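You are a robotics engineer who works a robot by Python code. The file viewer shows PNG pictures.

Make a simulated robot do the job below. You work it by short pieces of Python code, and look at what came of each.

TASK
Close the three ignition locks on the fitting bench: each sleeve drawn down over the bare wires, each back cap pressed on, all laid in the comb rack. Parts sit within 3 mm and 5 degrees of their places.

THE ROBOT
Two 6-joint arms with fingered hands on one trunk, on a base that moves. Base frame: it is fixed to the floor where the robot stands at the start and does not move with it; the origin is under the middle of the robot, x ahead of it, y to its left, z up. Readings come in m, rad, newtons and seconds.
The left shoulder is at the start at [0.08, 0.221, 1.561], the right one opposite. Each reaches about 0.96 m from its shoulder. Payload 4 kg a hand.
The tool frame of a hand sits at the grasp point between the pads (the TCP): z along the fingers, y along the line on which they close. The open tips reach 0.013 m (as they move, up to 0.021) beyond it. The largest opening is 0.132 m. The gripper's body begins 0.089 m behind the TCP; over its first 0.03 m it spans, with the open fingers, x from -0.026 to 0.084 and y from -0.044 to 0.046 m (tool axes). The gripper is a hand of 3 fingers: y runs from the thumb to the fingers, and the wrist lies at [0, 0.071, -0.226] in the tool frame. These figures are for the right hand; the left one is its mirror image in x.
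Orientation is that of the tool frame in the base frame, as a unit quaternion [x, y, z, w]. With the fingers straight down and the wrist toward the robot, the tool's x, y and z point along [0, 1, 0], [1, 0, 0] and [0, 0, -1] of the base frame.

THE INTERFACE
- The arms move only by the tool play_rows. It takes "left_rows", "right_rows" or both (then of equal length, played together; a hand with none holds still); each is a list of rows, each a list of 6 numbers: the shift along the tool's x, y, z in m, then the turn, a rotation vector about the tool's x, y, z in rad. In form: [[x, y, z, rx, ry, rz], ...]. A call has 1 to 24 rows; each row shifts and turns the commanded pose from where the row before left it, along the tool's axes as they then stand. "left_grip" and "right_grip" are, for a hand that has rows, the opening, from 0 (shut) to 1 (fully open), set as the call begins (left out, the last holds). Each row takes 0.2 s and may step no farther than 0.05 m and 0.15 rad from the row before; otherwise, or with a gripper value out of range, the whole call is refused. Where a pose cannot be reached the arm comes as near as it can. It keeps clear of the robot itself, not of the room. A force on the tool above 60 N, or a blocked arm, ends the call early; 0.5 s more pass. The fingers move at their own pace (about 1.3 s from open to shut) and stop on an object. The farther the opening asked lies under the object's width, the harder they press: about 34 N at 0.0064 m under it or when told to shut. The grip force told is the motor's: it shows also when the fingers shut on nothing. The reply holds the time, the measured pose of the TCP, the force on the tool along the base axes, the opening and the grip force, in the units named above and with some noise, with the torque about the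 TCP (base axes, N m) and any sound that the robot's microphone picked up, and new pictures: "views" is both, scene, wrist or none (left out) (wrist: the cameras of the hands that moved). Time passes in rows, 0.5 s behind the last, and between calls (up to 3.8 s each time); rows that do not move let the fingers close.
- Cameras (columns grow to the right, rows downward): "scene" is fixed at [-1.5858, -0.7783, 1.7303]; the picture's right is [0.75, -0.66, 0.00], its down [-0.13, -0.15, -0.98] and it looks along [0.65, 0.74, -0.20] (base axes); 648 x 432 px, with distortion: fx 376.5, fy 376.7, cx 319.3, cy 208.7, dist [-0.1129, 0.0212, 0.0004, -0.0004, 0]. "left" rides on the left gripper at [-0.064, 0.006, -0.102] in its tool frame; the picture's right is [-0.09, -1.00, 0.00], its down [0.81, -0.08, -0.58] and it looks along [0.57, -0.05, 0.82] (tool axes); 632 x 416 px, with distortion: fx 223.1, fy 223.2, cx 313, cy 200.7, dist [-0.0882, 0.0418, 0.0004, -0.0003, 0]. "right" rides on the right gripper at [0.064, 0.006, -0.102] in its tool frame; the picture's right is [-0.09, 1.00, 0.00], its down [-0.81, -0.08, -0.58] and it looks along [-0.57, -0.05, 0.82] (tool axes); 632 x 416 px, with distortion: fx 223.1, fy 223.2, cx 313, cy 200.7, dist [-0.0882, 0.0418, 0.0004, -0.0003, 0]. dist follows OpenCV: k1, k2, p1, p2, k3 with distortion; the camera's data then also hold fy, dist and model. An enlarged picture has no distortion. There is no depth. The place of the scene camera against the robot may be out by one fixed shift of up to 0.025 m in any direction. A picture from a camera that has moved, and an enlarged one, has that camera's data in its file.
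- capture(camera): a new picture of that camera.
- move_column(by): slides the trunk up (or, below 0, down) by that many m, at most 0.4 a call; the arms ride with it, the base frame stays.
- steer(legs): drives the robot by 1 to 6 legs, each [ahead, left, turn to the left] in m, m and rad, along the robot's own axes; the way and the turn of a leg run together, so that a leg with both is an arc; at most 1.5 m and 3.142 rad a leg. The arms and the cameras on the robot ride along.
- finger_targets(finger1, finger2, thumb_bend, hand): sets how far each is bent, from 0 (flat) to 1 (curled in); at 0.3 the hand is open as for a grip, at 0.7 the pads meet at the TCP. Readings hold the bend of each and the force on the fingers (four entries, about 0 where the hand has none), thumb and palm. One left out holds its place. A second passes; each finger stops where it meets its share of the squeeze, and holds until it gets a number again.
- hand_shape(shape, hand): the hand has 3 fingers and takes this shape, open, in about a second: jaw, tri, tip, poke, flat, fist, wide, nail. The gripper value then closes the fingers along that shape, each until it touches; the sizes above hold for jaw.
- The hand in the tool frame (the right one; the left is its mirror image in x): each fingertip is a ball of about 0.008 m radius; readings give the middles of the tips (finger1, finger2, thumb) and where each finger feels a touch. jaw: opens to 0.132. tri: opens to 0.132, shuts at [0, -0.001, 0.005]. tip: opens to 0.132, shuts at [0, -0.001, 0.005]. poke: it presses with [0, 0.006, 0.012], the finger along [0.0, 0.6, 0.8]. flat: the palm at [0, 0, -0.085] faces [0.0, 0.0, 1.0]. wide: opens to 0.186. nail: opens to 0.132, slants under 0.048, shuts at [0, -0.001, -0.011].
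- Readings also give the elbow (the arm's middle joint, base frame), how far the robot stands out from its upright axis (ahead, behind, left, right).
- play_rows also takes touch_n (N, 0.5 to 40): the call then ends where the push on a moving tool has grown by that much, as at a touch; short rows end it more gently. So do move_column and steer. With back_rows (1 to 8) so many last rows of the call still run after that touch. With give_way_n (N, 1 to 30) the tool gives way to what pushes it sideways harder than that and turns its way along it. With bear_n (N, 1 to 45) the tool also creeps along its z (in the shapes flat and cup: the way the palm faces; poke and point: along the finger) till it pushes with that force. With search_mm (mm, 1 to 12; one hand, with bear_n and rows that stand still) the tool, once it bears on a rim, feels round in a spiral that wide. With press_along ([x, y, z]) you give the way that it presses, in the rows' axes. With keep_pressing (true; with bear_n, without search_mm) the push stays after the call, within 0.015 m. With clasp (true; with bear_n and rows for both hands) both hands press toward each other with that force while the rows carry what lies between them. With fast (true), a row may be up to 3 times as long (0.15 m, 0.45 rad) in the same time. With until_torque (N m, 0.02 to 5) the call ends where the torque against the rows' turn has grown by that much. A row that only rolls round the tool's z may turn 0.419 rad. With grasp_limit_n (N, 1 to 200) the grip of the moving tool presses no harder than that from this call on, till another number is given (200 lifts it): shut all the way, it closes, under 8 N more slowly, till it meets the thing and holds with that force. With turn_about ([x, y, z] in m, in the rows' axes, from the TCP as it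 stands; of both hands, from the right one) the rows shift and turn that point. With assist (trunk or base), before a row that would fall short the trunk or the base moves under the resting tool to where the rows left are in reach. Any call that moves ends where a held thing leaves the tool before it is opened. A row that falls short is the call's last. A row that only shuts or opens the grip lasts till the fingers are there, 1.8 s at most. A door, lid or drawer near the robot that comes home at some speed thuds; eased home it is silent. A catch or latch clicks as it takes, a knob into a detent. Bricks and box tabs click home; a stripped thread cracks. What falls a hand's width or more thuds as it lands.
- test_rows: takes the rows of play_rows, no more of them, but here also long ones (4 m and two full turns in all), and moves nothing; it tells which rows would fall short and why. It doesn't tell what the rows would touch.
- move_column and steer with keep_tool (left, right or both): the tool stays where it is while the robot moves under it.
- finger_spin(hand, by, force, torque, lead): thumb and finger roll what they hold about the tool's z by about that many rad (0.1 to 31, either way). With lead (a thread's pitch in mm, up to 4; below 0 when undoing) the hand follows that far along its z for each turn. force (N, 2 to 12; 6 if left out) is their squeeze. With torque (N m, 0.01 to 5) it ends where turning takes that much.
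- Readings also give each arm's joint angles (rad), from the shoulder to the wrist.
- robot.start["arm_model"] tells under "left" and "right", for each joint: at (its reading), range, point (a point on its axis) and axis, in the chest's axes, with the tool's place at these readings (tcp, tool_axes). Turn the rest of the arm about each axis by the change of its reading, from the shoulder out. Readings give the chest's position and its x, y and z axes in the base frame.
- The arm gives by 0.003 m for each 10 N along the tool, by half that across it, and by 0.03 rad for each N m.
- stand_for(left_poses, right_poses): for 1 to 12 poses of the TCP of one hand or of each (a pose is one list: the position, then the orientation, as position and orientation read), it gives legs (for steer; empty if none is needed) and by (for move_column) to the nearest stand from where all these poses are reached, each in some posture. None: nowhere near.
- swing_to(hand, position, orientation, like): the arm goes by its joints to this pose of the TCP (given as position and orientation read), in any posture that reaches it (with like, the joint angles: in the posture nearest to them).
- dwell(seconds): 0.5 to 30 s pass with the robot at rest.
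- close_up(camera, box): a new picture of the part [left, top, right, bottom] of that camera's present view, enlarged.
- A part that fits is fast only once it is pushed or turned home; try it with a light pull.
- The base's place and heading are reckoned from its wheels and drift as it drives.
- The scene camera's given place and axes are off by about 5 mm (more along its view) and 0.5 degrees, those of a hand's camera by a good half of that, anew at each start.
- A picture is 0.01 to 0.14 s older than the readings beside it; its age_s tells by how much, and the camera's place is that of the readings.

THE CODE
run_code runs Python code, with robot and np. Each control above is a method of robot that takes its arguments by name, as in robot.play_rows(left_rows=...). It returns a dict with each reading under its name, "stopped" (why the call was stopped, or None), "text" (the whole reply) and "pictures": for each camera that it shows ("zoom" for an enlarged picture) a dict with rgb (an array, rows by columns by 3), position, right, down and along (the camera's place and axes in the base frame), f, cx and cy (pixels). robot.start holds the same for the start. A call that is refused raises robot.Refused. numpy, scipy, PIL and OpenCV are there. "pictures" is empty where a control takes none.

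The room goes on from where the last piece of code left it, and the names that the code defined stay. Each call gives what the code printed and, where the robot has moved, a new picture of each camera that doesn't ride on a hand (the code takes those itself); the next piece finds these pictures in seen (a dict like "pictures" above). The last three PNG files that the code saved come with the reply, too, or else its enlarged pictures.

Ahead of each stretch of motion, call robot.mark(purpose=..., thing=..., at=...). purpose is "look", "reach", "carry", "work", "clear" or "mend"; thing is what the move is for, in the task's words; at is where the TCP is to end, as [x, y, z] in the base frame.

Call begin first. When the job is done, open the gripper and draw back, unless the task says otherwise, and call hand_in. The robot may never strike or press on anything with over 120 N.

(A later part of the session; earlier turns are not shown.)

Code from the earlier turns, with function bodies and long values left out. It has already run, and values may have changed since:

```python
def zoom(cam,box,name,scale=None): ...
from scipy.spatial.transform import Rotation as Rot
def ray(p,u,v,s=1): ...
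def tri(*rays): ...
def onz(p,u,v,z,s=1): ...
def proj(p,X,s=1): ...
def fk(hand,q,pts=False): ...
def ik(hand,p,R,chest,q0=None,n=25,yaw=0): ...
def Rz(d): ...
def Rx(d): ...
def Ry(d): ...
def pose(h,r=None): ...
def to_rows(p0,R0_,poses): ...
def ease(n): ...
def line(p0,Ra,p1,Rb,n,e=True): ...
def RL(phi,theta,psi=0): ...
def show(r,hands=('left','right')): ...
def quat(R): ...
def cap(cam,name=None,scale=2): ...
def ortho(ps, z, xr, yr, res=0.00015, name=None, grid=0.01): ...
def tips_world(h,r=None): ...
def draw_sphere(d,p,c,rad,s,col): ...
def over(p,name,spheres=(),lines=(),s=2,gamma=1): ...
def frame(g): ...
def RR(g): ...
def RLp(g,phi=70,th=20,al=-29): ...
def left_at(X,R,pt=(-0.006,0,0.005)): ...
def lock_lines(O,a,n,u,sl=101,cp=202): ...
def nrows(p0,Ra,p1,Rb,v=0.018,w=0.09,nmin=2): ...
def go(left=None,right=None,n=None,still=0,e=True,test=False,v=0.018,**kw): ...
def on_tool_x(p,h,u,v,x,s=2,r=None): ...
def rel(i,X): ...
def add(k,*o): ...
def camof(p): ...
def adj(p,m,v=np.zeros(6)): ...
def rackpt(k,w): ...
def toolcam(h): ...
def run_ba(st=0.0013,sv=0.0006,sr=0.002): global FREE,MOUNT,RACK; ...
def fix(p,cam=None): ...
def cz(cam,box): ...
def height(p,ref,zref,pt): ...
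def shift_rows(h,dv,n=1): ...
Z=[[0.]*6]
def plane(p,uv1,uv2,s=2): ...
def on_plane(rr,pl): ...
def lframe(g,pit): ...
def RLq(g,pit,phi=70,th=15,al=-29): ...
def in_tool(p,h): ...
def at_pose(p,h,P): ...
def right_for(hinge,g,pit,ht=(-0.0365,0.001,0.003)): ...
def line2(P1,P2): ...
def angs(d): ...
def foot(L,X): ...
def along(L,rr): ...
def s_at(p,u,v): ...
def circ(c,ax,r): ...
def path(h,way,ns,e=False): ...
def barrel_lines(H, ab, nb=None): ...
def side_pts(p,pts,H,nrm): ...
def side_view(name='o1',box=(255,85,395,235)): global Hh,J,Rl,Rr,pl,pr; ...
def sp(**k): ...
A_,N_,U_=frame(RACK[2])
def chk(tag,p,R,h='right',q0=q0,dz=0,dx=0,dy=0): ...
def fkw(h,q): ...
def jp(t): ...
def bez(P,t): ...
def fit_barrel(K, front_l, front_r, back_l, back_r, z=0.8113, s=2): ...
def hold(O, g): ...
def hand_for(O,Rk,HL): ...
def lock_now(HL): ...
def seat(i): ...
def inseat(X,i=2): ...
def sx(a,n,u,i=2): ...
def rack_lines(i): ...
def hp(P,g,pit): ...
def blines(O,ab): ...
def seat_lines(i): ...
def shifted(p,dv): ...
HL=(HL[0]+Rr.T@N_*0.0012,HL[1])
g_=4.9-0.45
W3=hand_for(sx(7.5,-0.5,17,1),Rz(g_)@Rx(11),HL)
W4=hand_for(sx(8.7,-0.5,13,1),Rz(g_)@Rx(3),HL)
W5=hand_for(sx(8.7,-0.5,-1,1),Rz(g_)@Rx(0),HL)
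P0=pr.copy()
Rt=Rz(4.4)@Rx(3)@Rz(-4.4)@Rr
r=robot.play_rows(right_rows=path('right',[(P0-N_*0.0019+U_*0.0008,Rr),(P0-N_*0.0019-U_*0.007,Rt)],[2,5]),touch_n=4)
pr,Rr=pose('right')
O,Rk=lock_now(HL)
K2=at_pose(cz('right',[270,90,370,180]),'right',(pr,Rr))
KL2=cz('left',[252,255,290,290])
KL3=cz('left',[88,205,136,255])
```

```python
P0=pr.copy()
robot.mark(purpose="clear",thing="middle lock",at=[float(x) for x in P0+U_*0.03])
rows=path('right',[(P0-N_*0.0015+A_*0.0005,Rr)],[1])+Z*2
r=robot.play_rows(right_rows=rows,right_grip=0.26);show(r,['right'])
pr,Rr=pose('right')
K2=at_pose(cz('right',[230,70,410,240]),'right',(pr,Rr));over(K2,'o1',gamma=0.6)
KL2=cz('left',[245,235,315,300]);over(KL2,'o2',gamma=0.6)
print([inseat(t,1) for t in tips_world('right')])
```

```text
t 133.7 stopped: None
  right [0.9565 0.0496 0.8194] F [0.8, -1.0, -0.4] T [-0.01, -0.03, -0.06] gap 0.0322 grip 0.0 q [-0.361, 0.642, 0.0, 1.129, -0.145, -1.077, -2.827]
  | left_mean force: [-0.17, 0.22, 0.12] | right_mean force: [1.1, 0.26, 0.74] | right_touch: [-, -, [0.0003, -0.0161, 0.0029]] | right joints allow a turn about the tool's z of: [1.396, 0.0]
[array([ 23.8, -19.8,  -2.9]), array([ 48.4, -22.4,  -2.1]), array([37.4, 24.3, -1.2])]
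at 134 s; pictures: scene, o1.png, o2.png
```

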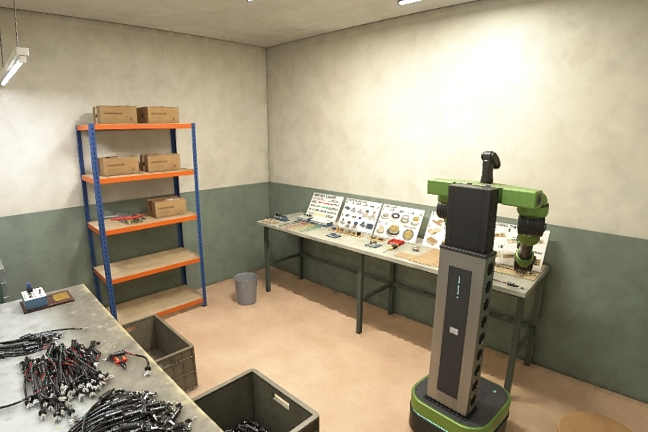

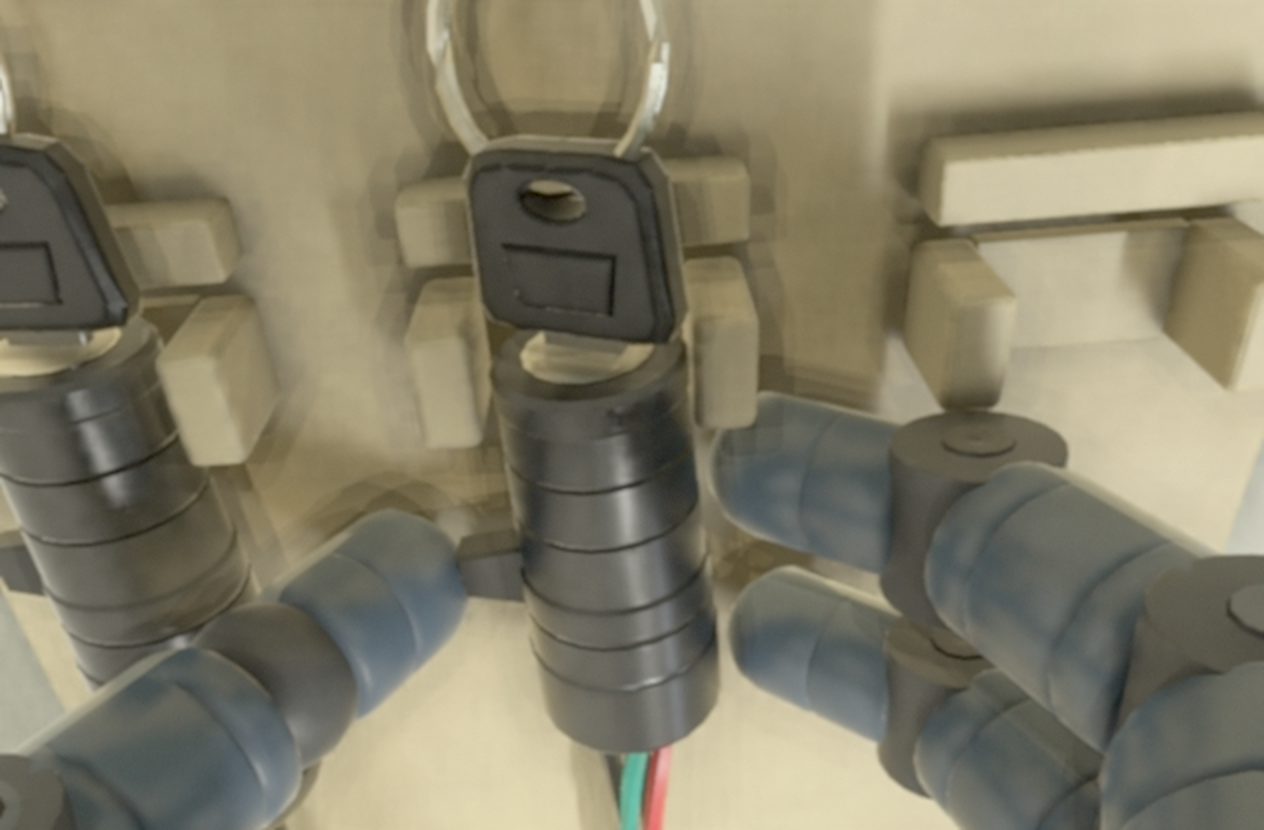

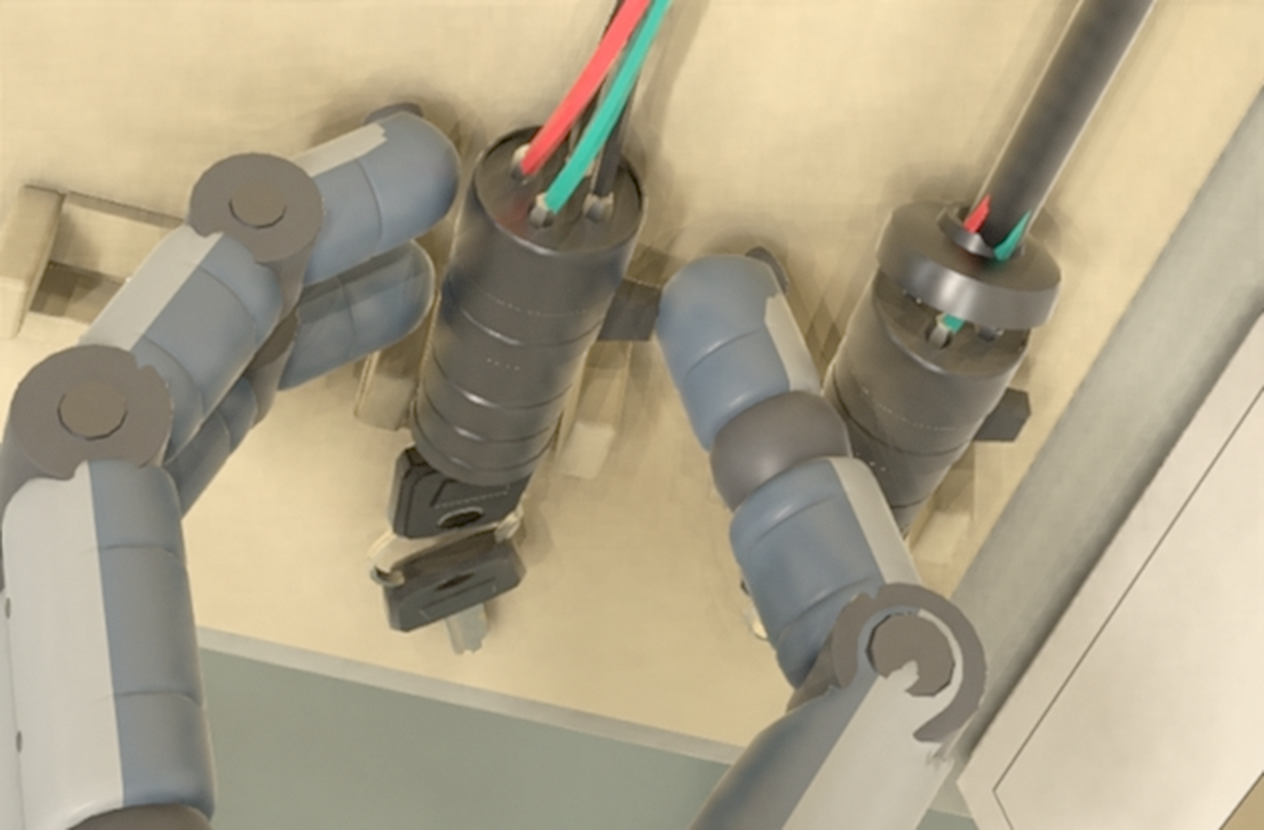

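```python
pl,Rl=pose('left');pr,Rr=pose('right')
pa=pr+N_*0.0010;HOV=(np.array([0.80,-0.008,0.872]),RR(-3))
rv=Rot.from_matrix(HOV[1]@Rr.T).as_rotvec()
PR=[(pa,Rr),(pa+U_*0.006,Rr)]+[(bez([pa+U_*0.006,pa+U_*0.07,HOV[0]+[0.06,0.02,0.012],HOV[0]],t),Rot.from_rotvec(rv*t).as_matrix()@Rr) for t in ease(12)]+[HOV]*2
TL=(sx(140,0,26,1),RR(4.4))
rvl=Rot.from_matrix(TL[1]@Rl.T).as_rotvec()
PL=[(pl,Rl)]*4+[(bez([pl,TL[0]+U_*0.06+A_*0.01,TL[0]],t),Rot.from_rotvec(rvl*t).as_matrix()@Rl) for t in ease(11)]+[TL]
lr,rr=to_rows(pl,Rl,PL),to_rows(pr,Rr,PR)
print(robot.test_rows(left_rows=lr,right_rows=rr)['text'][:200])
robot.mark(purpose="reach",thing="sleeve of the middle lock",at=[float(x) for x in sx(140,0,3.5,1)])
r=robot.play_rows(left_rows=lr,right_rows=rr,left_grip=0.2);show(r)
pl,Rl=pose('left');pr,Rr=pose('right')
pL=at_pose(fix(cap('left'),'left'),'left',(pl,Rl));pR=at_pose(fix(cap('right'),'right'),'right',(pr,Rr))
over(pL,'l',lines=rack_lines(1)+seat_lines(1)+seat_lines(0));over(pR,'r',lines=rack_lines(1))
```

```text
every row is in reach
left fingertips at the last pose, as now bent (base frame): [[0.913, 0.163, 0.838], [0.915, 0.139, 0.838], [0.983, 0.156, 0.839]]
right fingertips at the last pose, as now bent (
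t 137.6 stopped: None
  left [0.9483 0.1514 0.8427] F [-0.8, 0.1, -0.9] T [-0.01, -0.02, -0.01] gap 0.0267 grip 0.1 q [-0.201, 0.55, 0.0, 1.358, -0.183, -1.234, -2.871]
  right [ 0.7992 -0.0074  0.8735] F [0.1, -0.6, -0.3] T [-0.01, -0.02, 0.02] gap 0.0355 grip 0.0 q [-0.421, 0.269, 0.0, 1.89, -0.302, -1.524, -2.747]
  | left joints allow a turn about the tool's z of: [0.0, -2.094] | right joints allow a turn about the tool's z of: [1.047, -0.175]
at 138 s; pictures: scene, l.png, r.png
```

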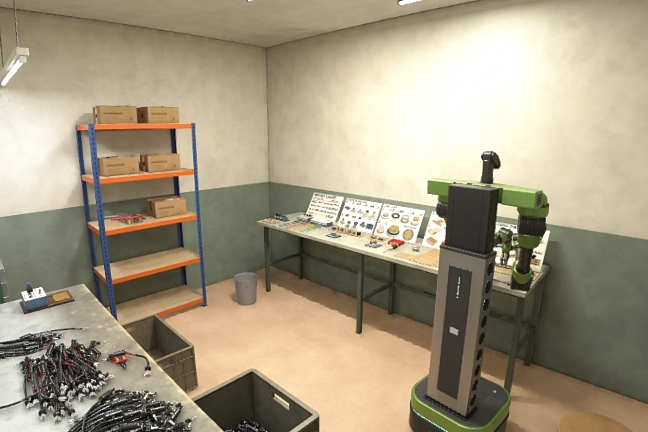

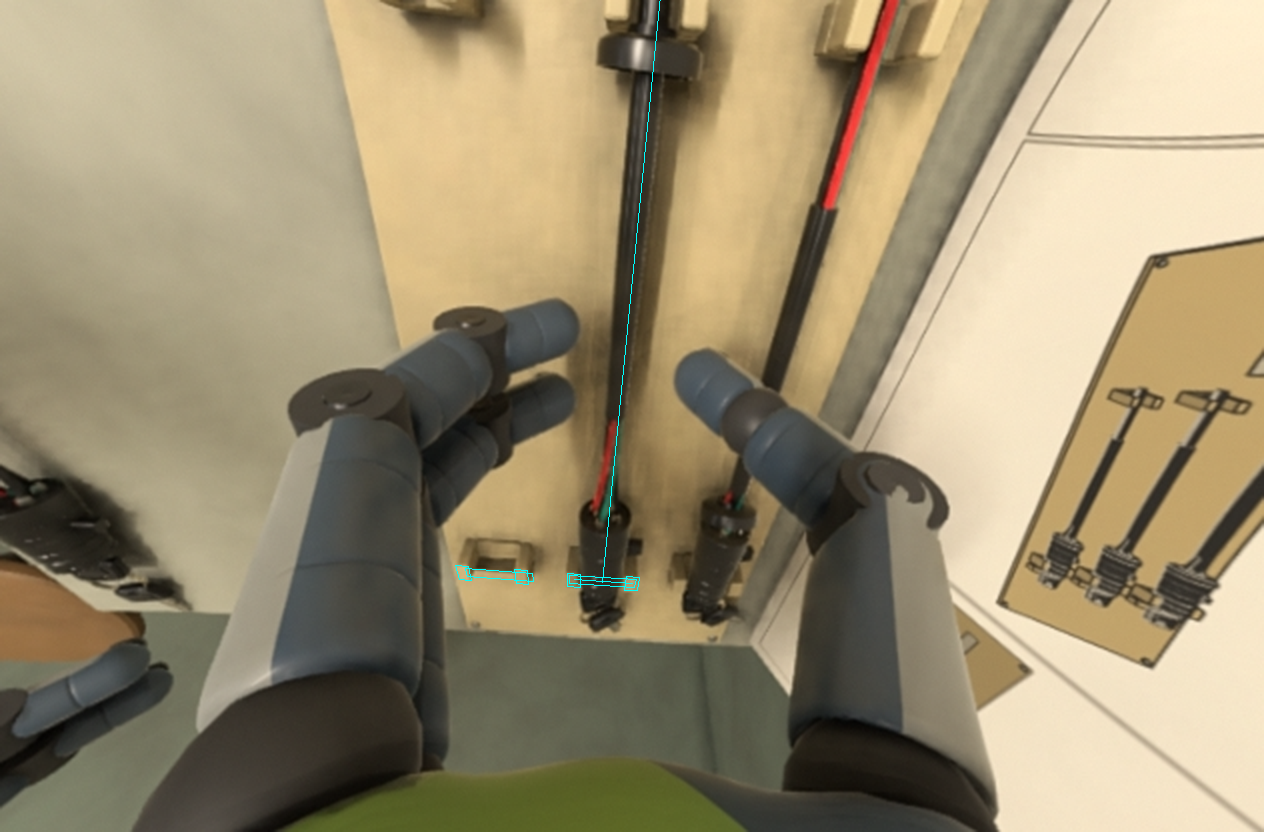

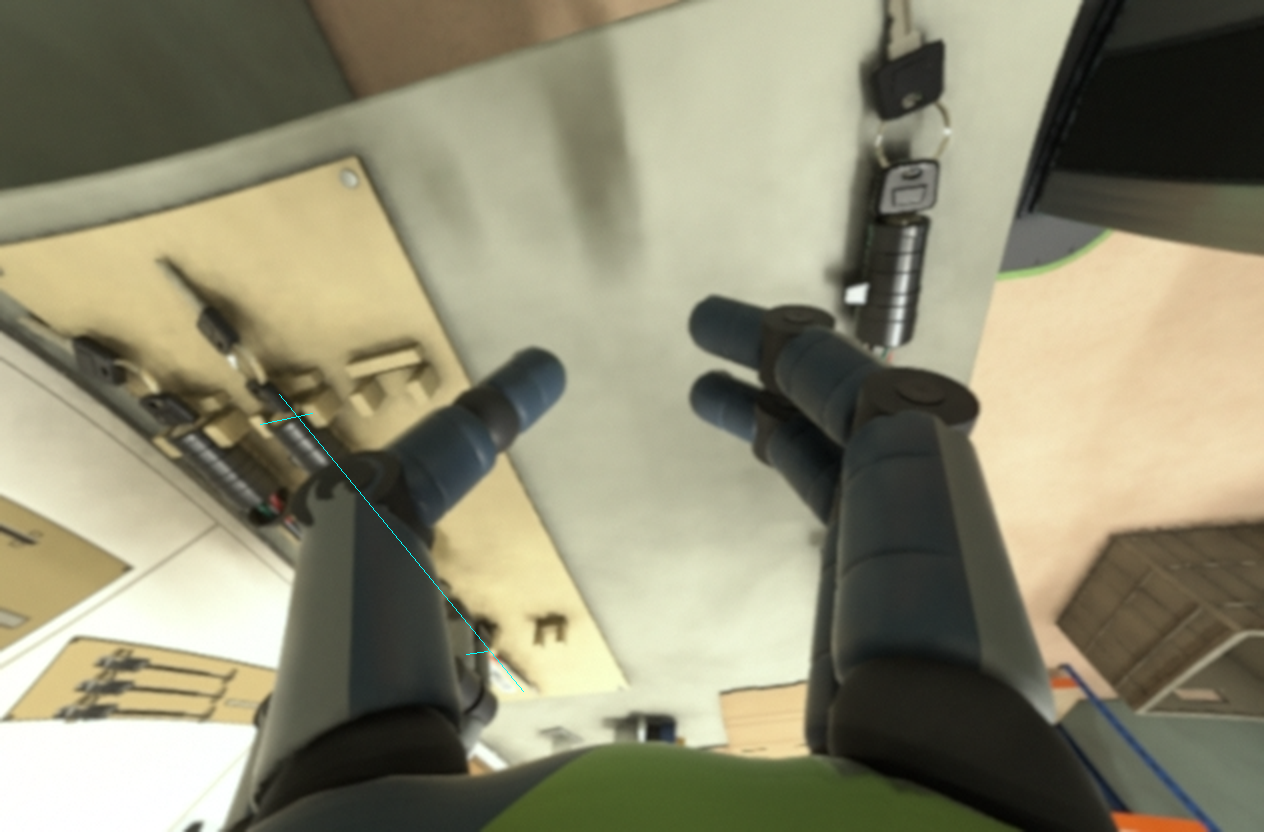

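```python
KL=at_pose(cz('left',[260,120,370,250]),'left',(pl,Rl))
pts=[inseat(onz(pL,u,v,0.8175,2),1) for u,v in ((643,100),(631,230),(621,340),(613,410))];print(pts)
nn=np.mean([p[1] for p in pts[1:3]])
r=go(left=(sx(140,nn,3.3,1),RR(4.4)),n=5,still=1,touch_n=3)
pl,Rl=pose('left');print([inseat(t,1) for t in tips_world('left')])
KL=at_pose(cz('left',[260,120,370,250]),'left',(pl,Rl));over(KL,'o1',lines=rack_lines(1),spheres=[(t,0.0073) for t in tips_world('left')],gamma=0.7)
KR=cz('right',[60,150,190,260]);over(KR,'o2',gamma=0.7)
```

```text
[array([202.1,  -2.2,   1. ]), array([170.9,  -2.1,   1. ]), array([136.6,  -2. ,   1. ]), array([108.8,  -2.6,   1. ])]
t 139.1 stopped: None
  left [0.9464 0.1533 0.8205] F [-0.6, 0.7, -0.1] T [-0.01, 0.0, -0.02] gap 0.0267 grip 0.0 q [-0.201, 0.527, 0.0, 1.325, -0.199, -1.176, -2.852]
  right [ 0.7993 -0.0074  0.8737] F [-0.1, -0.3, 0.0] T [0.01, 0.03, 0.02] gap 0.0355 grip 0.0 q [-0.421, 0.271, 0.0, 1.89, -0.302, -1.524, -2.747]
  | left joints allow a turn about the tool's z of: [0.0, -1.92]
[array([152.3, -22.7,  -0.5]), array([128.4, -22.4,  -0.7]), array([140.9,  20.2,  -0.2])]
at 139 s; pictures: scene, o1.png, o2.png
```

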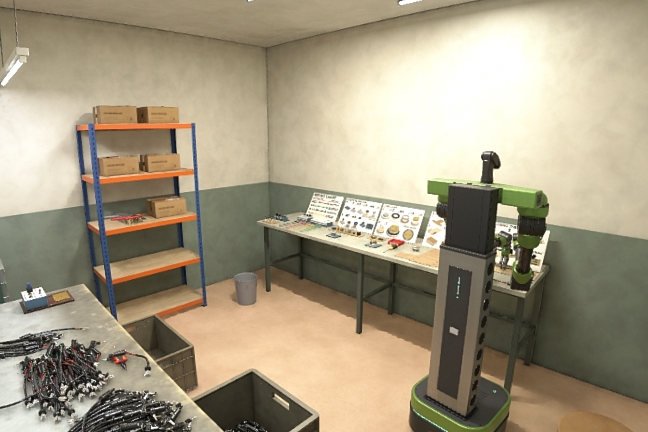

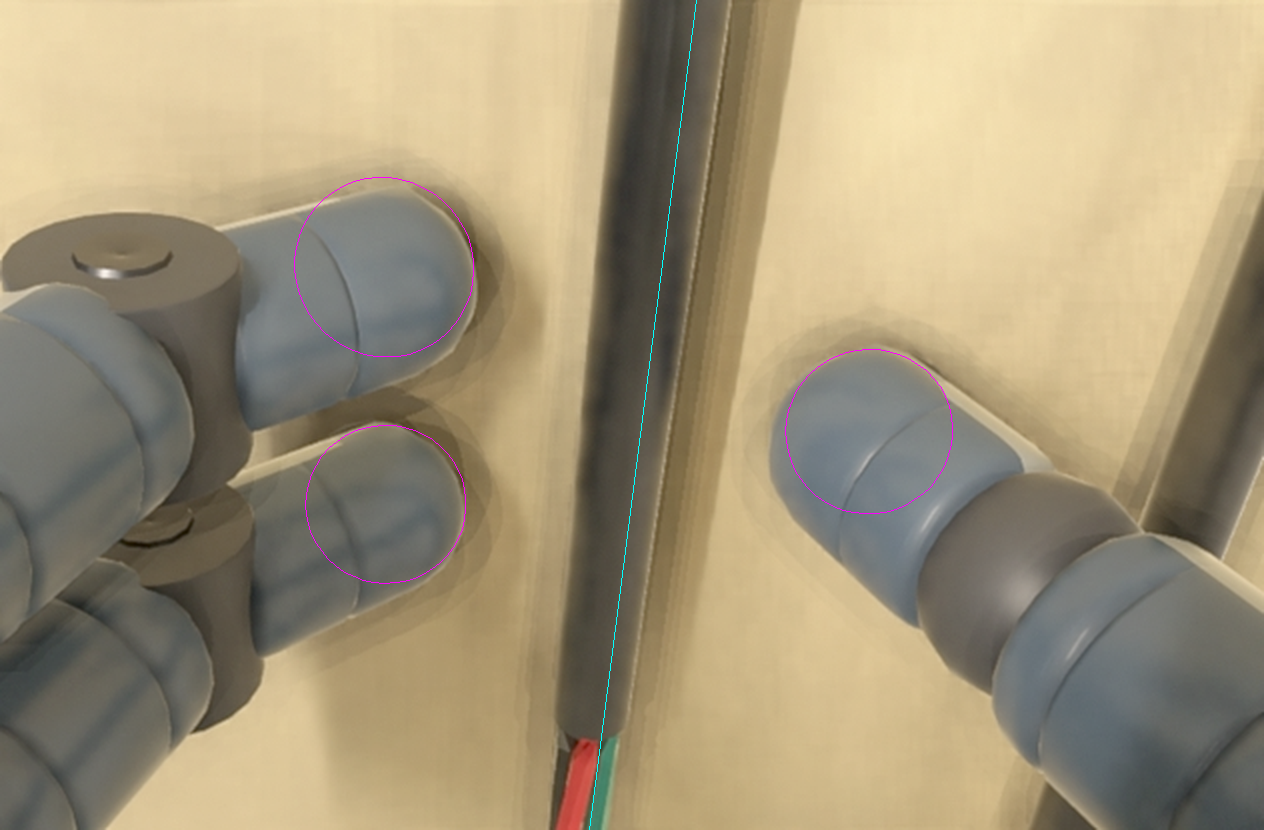

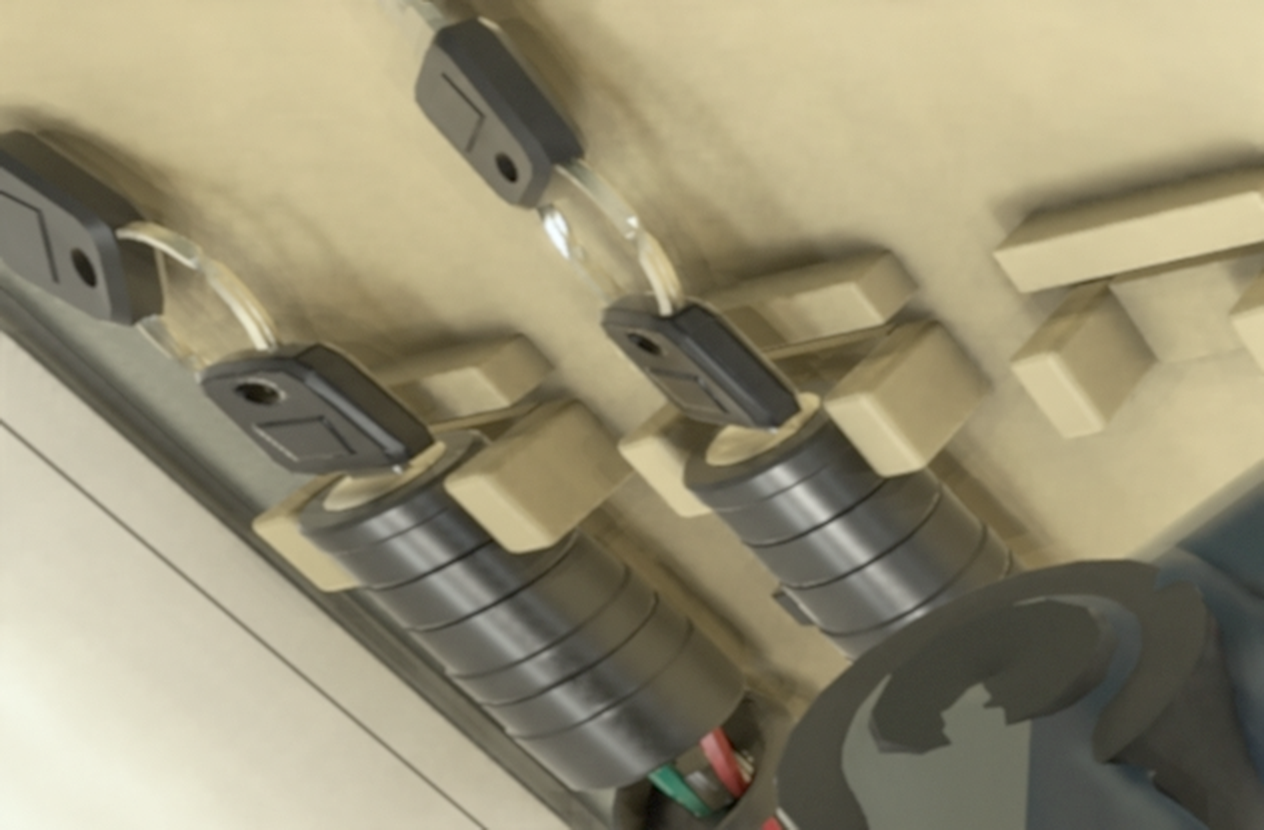

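```python
t=tri(ray(pL,613,418,2),ray(KL,592,722,2));print(inseat(t[0],1),t[1])
for u in (1,4):
    print(u,[inseat(onz(KL,*p,0.8165+u/1e3,2),1) for p in ((578,430),(668,430),(592,722))])
print(inseat(onz(pL,829,208,0.8175,2),2),inseat(onz(pL,814,208,0.8175,2),2),inseat(onz(pL,838,208,0.8175,2),2))
```

```text
[109.   -2.    5.7] [0.0005, 0.0005]
1 [array([139.3,  -5.6,   1. ]), array([140.1,   2.3,   1. ]), array([104.8,  -1.2,   1. ])]
4 [array([141.1,  -5.7,   4. ]), array([141.9,   2. ,   4. ]), array([107.6,  -1.4,   4. ])]
[182.4  -1.6   1. ] [181.9  -5.7   1. ] [182.7   0.9   1. ]
at 139 s; pictures: none, as the robot has not moved
```

```python
r=robot.play_rows(left_rows=Z,left_grip=0.0,grasp_limit_n=6);show(r,['left'])
print(r['left_bend'],r['left_finger forces'],r['left_fingertips'])
pl,Rl=pose('left')
KL=at_pose(cz('left',[260,120,370,250]),'left',(pl,Rl));over(KL,'o1',lines=rack_lines(1),gamma=0.7)
```

```text
t 140.8 stopped: None
  left [0.9465 0.1534 0.8204] F [-0.3, 0.1, -0.7] T [0.02, 0.01, 0.03] gap 0.0041 grip 6.4 q [-0.201, 0.527, 0.0, 1.325, -0.199, -1.176, -2.852]
  | left_mean force: [-0.05, -0.04, 0.11] | left_touch: [[-0.0131, 0.0047, 0.0045], [0.0122, 0.0054, 0.0042], [-0.0007, -0.0032, 0.0032]] | right_mean force: [-0.03, 0.07, 0.07] | left joints allow a turn about the tool's z of: [0.0, -1.92]
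[0.68, 0.68, 0.69] [3.0, 2.2, 0.0, 0.0, 5.5, 0.0] [[-0.0115, 0.0103, 0.0052], [0.0114, 0.0108, 0.0049], [-0.0002, -0.0109, 0.0036]]
at 141 s; pictures: scene, o1.png
```

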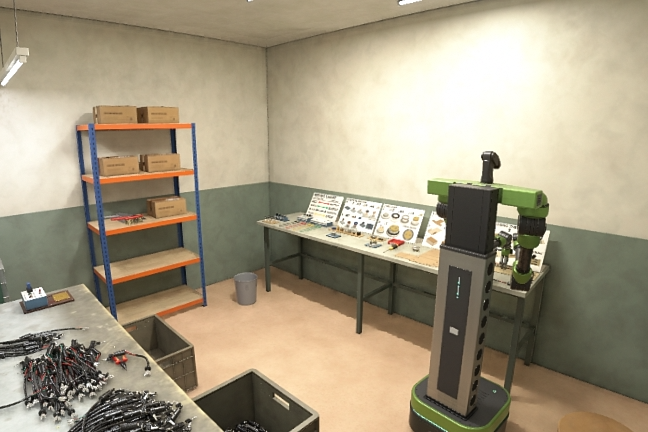

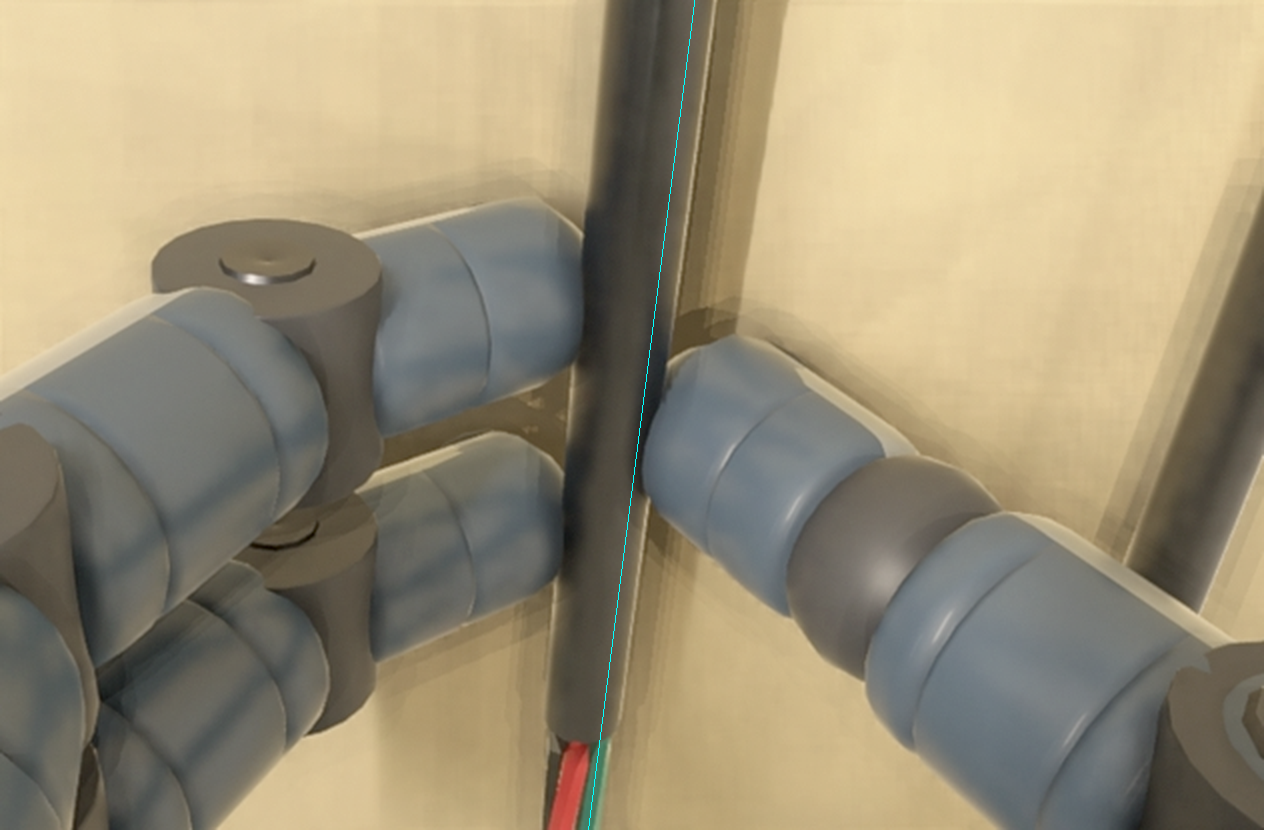

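```python
P0=pl.copy();Rp=Rz(4.4)@Rx(1.7)@Rz(-4.4)@Rl
def drawpose(d): return (P0-A_*d+U_*(0.0024-max(0,d-0.009)*0.0297)+N_*min(d,0.02)*0.05,Rp)
robot.mark(purpose="work",thing="sleeve of the middle lock",at=[float(x) for x in drawpose(0.052)[0]])
r=robot.play_rows(left_rows=path('left',[drawpose(0.002),drawpose(0.020)],[2,5]),grasp_limit_n=16,touch_n=12);show(r,['left'])
print(r['left_bend'],r['left_finger forces'],r['left_fingertips'])
pl,Rl=pose('left');print(inseat(pl,1))
pL=at_pose(fix(cap('left'),'left'),'left',(pl,Rl));over(pL,'l')
KR=cz('right',[60,150,190,260]);over(KR,'o2',gamma=0.7)
KL=at_pose(cz('left',[270,250,390,330]),'left',(pl,Rl));over(KL,'o1',gamma=0.6)
```

```text
t 142.7 stopped: None
  left [0.9461 0.1344 0.8232] F [0.8, 1.1, -0.4] T [-0.05, -0.03, 0.03] gap 0.0048 grip 15.5 q [-0.243, 0.55, 0.0, 1.295, -0.25, -1.183, -2.815]
  | left_touch: [[-0.0118, 0.0052, 0.0031], [0.0105, 0.0049, 0.0028], [0.0003, -0.0027, 0.0022]] | left joints allow a turn about the tool's z of: [0.175, -1.745]
[0.69, 0.69, 0.69] [7.6, 6.2, 0.0, 0.1, 14.5, 0.0] [[-0.0121, 0.0094, 0.0047], [0.0123, 0.0105, 0.0048], [0.0008, -0.0093, 0.0031]]
[121.5  -3.3   6.7]
at 143 s; pictures: scene, l.png, o2.png, o1.png
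```

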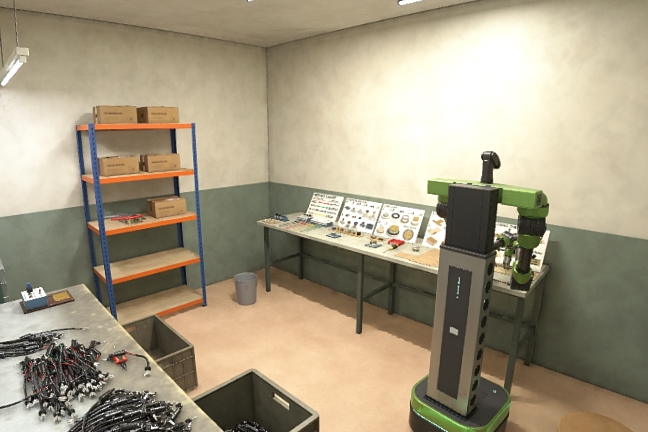

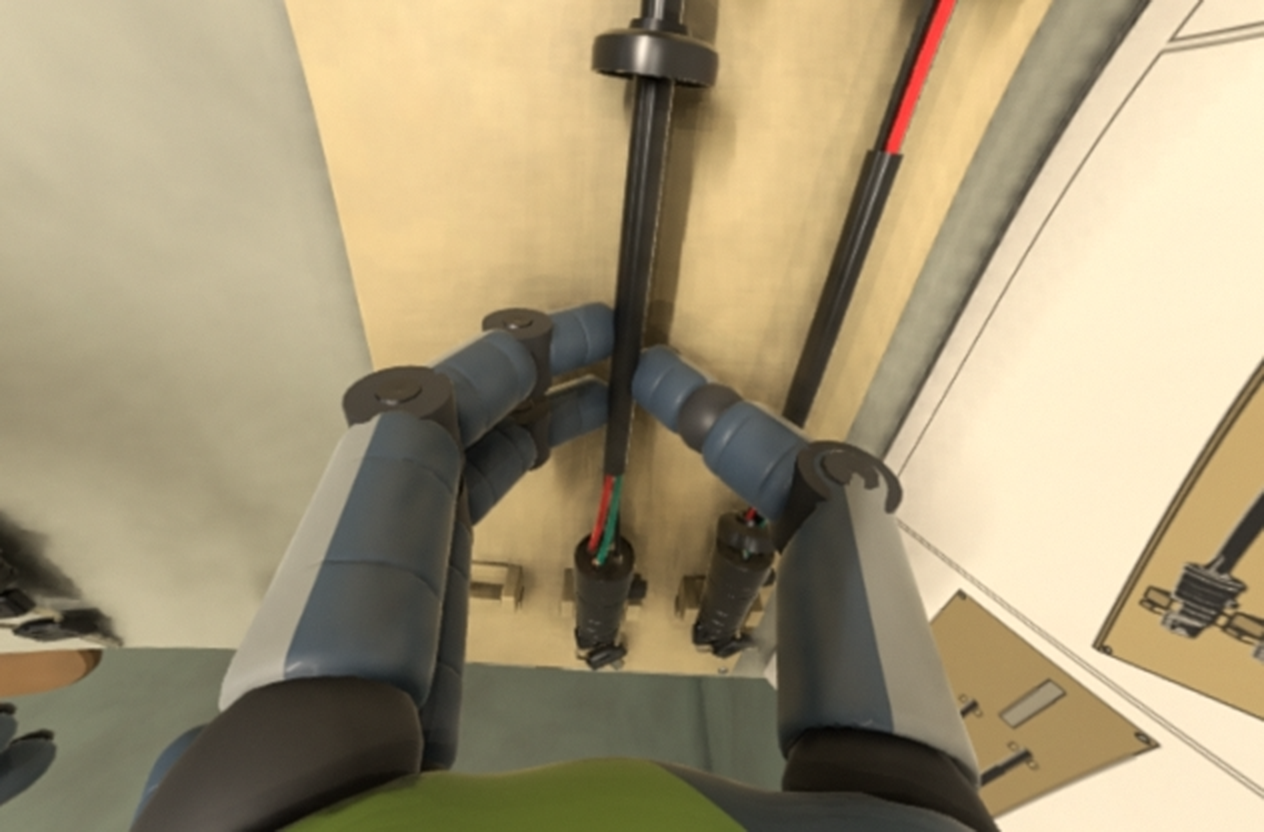

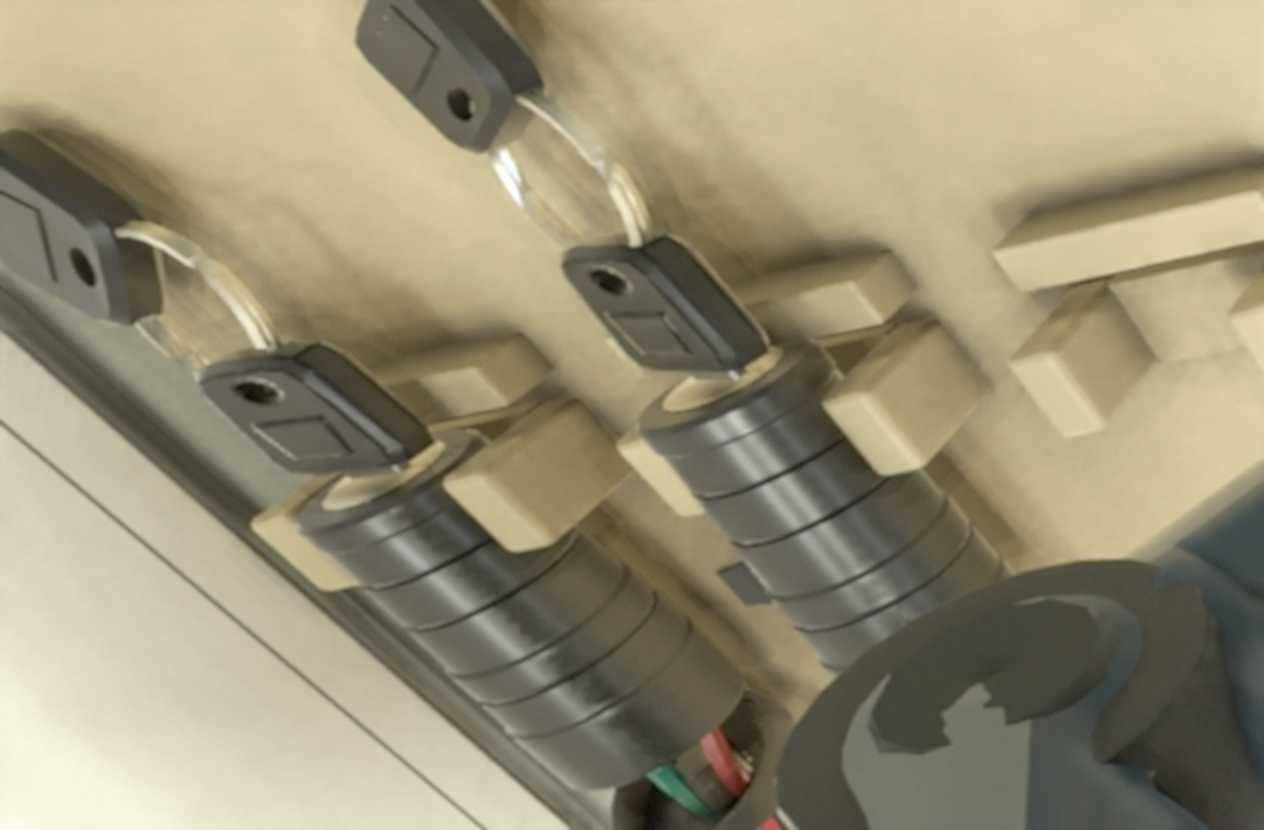

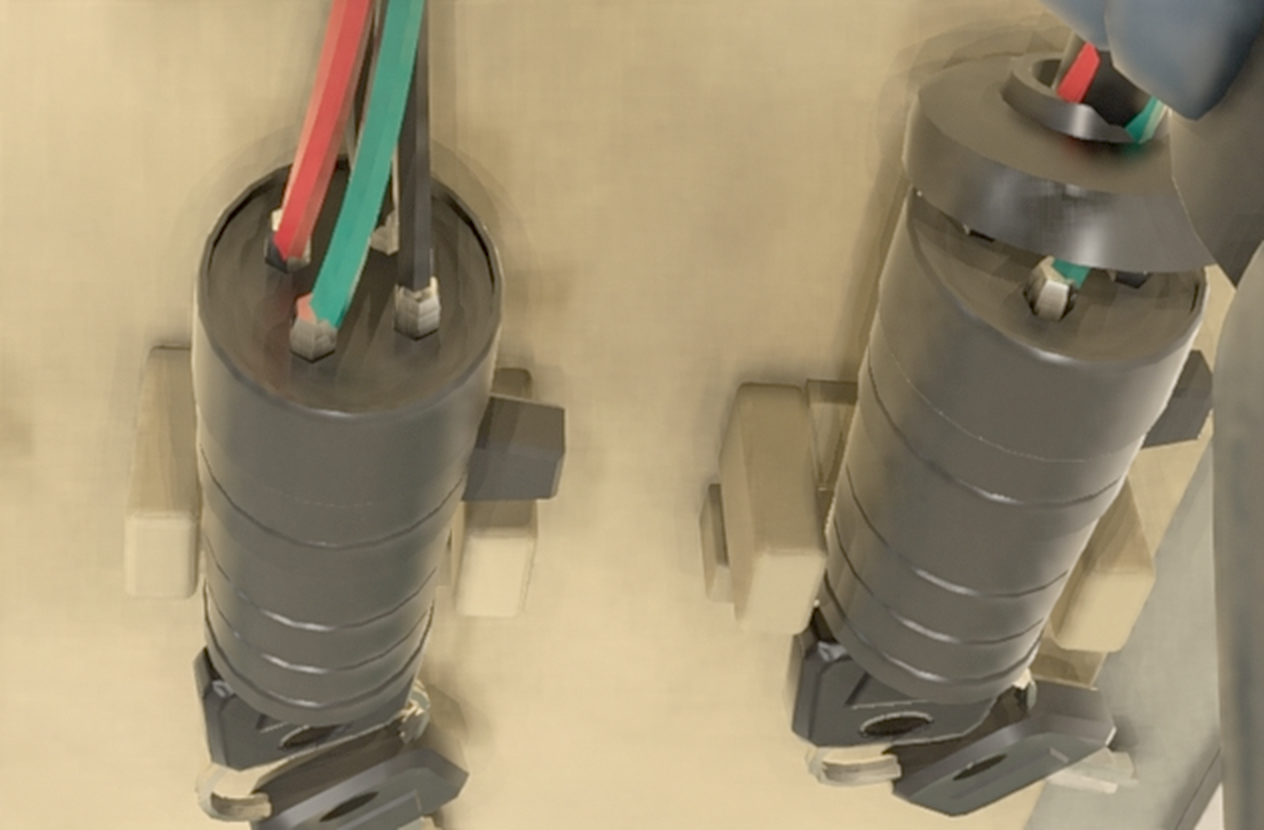

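```python
print(inseat(onz(pL,614,474,0.8195,2),1))
P1_=pl.copy()
tgt=(P1_-A_*0.038-U_*0.0013+N_*0.0008,Rl)
r=go(left=tgt,n=12,e=False,touch_n=6)
print(r['left_bend'],r['left_finger forces'],r['left_fingertips'])
pl,Rl=pose('left');print(inseat(pl,1))
pL=at_pose(fix(cap('left'),'left'),'left',(pl,Rl));over(pL,'l')
KL=at_pose(cz('left',[250,200,400,330]),'left',(pl,Rl));over(KL,'o1',gamma=0.6)
KR=cz('right',[60,150,190,260]);over(KR,'o2',gamma=0.7)
```

```text
[83.1 -3.9  3. ]
t 145.4 stopped: None
  left [0.9514 0.0985 0.8214] F [-0.2, 4.3, -0.1] T [-0.03, -0.01, -0.02] gap 0.0048 grip 15.9 q [-0.302, 0.59, 0.0, 1.222, -0.291, -1.168, -2.744]
  right [ 0.7993 -0.0072  0.8736] F [-0.6, 0.6, -0.3] T [-0.02, -0.01, -0.02] gap 0.0355 grip 0.1 q [-0.421, 0.271, 0.0, 1.89, -0.302, -1.524, -2.747]
  | left_touch: [[-0.0118, 0.0042, 0.0024], [0.0113, 0.0046, 0.0015], [0.0, -0.0033, 0.0023]] | left joints allow a turn about the tool's z of: [0.175, -1.571]
[0.69, 0.69, 0.69] [8.2, 5.7, 0.1, 0.1, 14.0, 0.1] [[-0.0122, 0.0089, 0.0053], [0.0123, 0.0105, 0.0048], [0.0008, -0.0093, 0.0031]]
[85.3 -0.8  4.9]
at 146 s; pictures: scene, l.png, o1.png, o2.png
```

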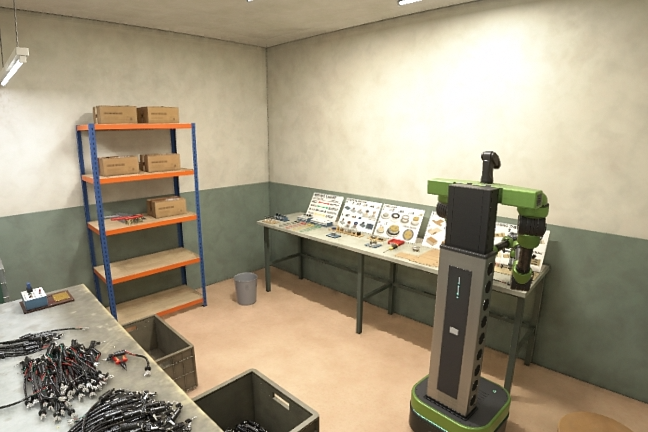

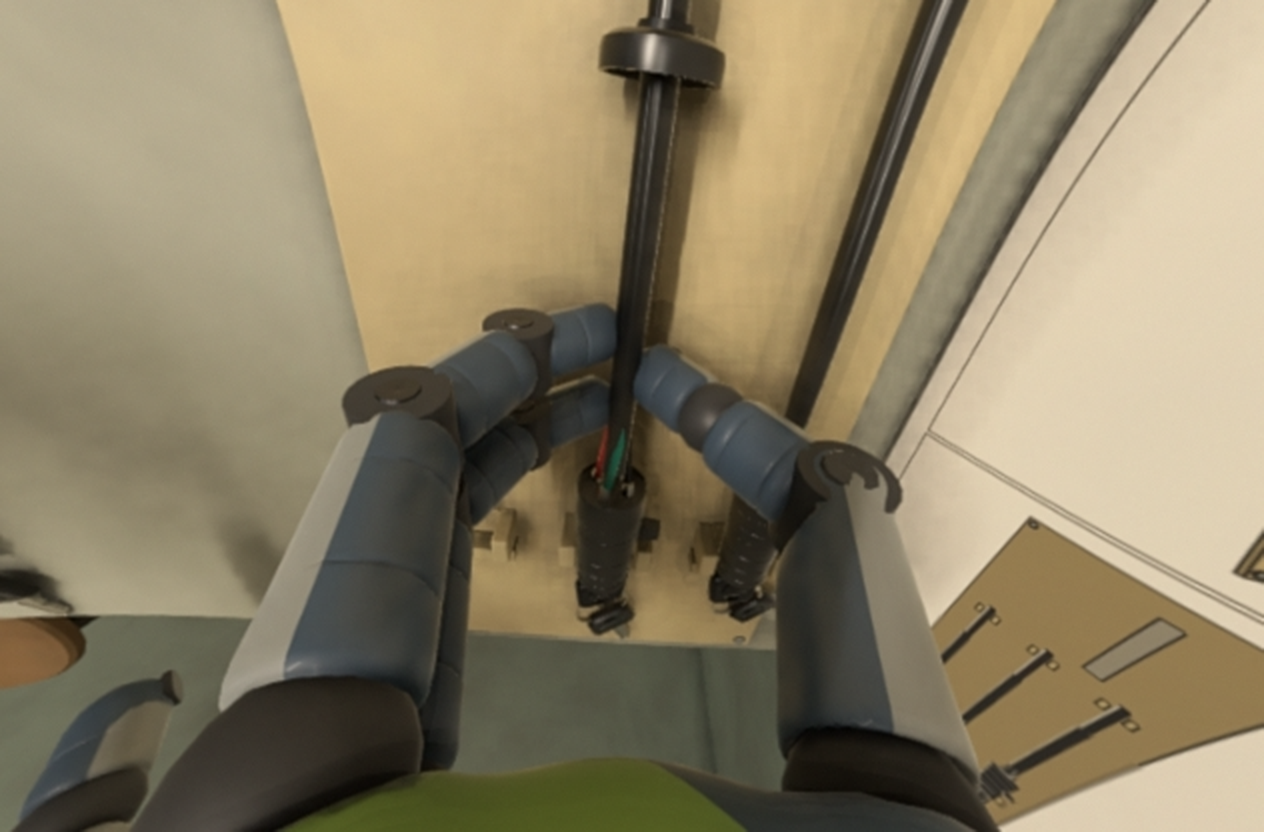

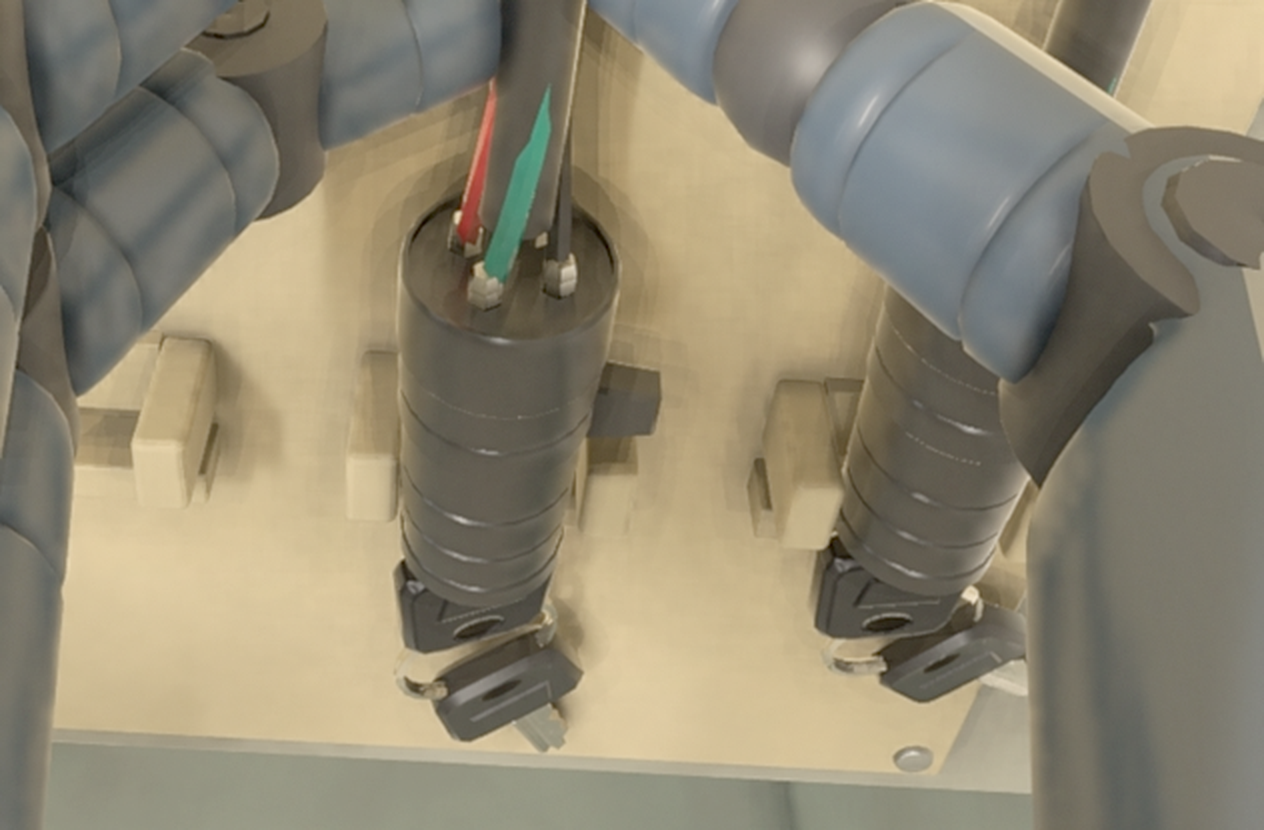

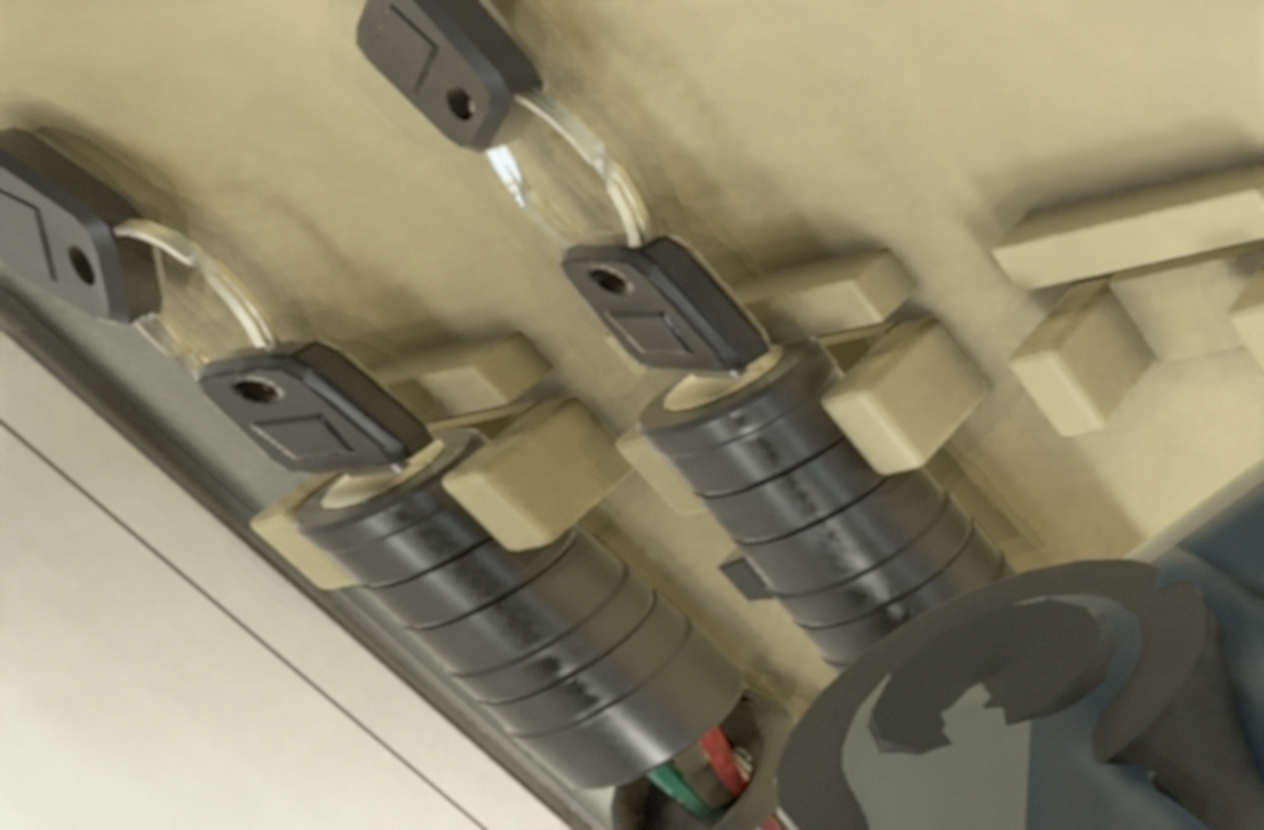

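```python
r=robot.play_rows(left_rows=shift_rows('left',-A_*0.003,3)+Z*2,touch_n=6);show(r,['left'])
pl,Rl=pose('left');print(inseat(pl,1))
KL=at_pose(cz('left',[250,200,400,330]),'left',(pl,Rl));over(KL,'o1',gamma=0.6)
```

```text
t 147.9 stopped: None
  left [0.9519 0.0949 0.8198] F [-0.1, -0.3, 0.4] T [0.02, 0.0, -0.03] gap 0.0002 grip 16.2 q [-0.309, 0.593, 0.0, 1.216, -0.297, -1.166, -2.737]
  | left_mean force: [-0.1, 1.8, -0.24] | right_mean force: [-0.14, 0.21, -0.08] | left joints allow a turn about the tool's z of: [0.175, -1.571]
[81.7 -0.5  3.3]
at 148 s; pictures: scene, o1.png
```

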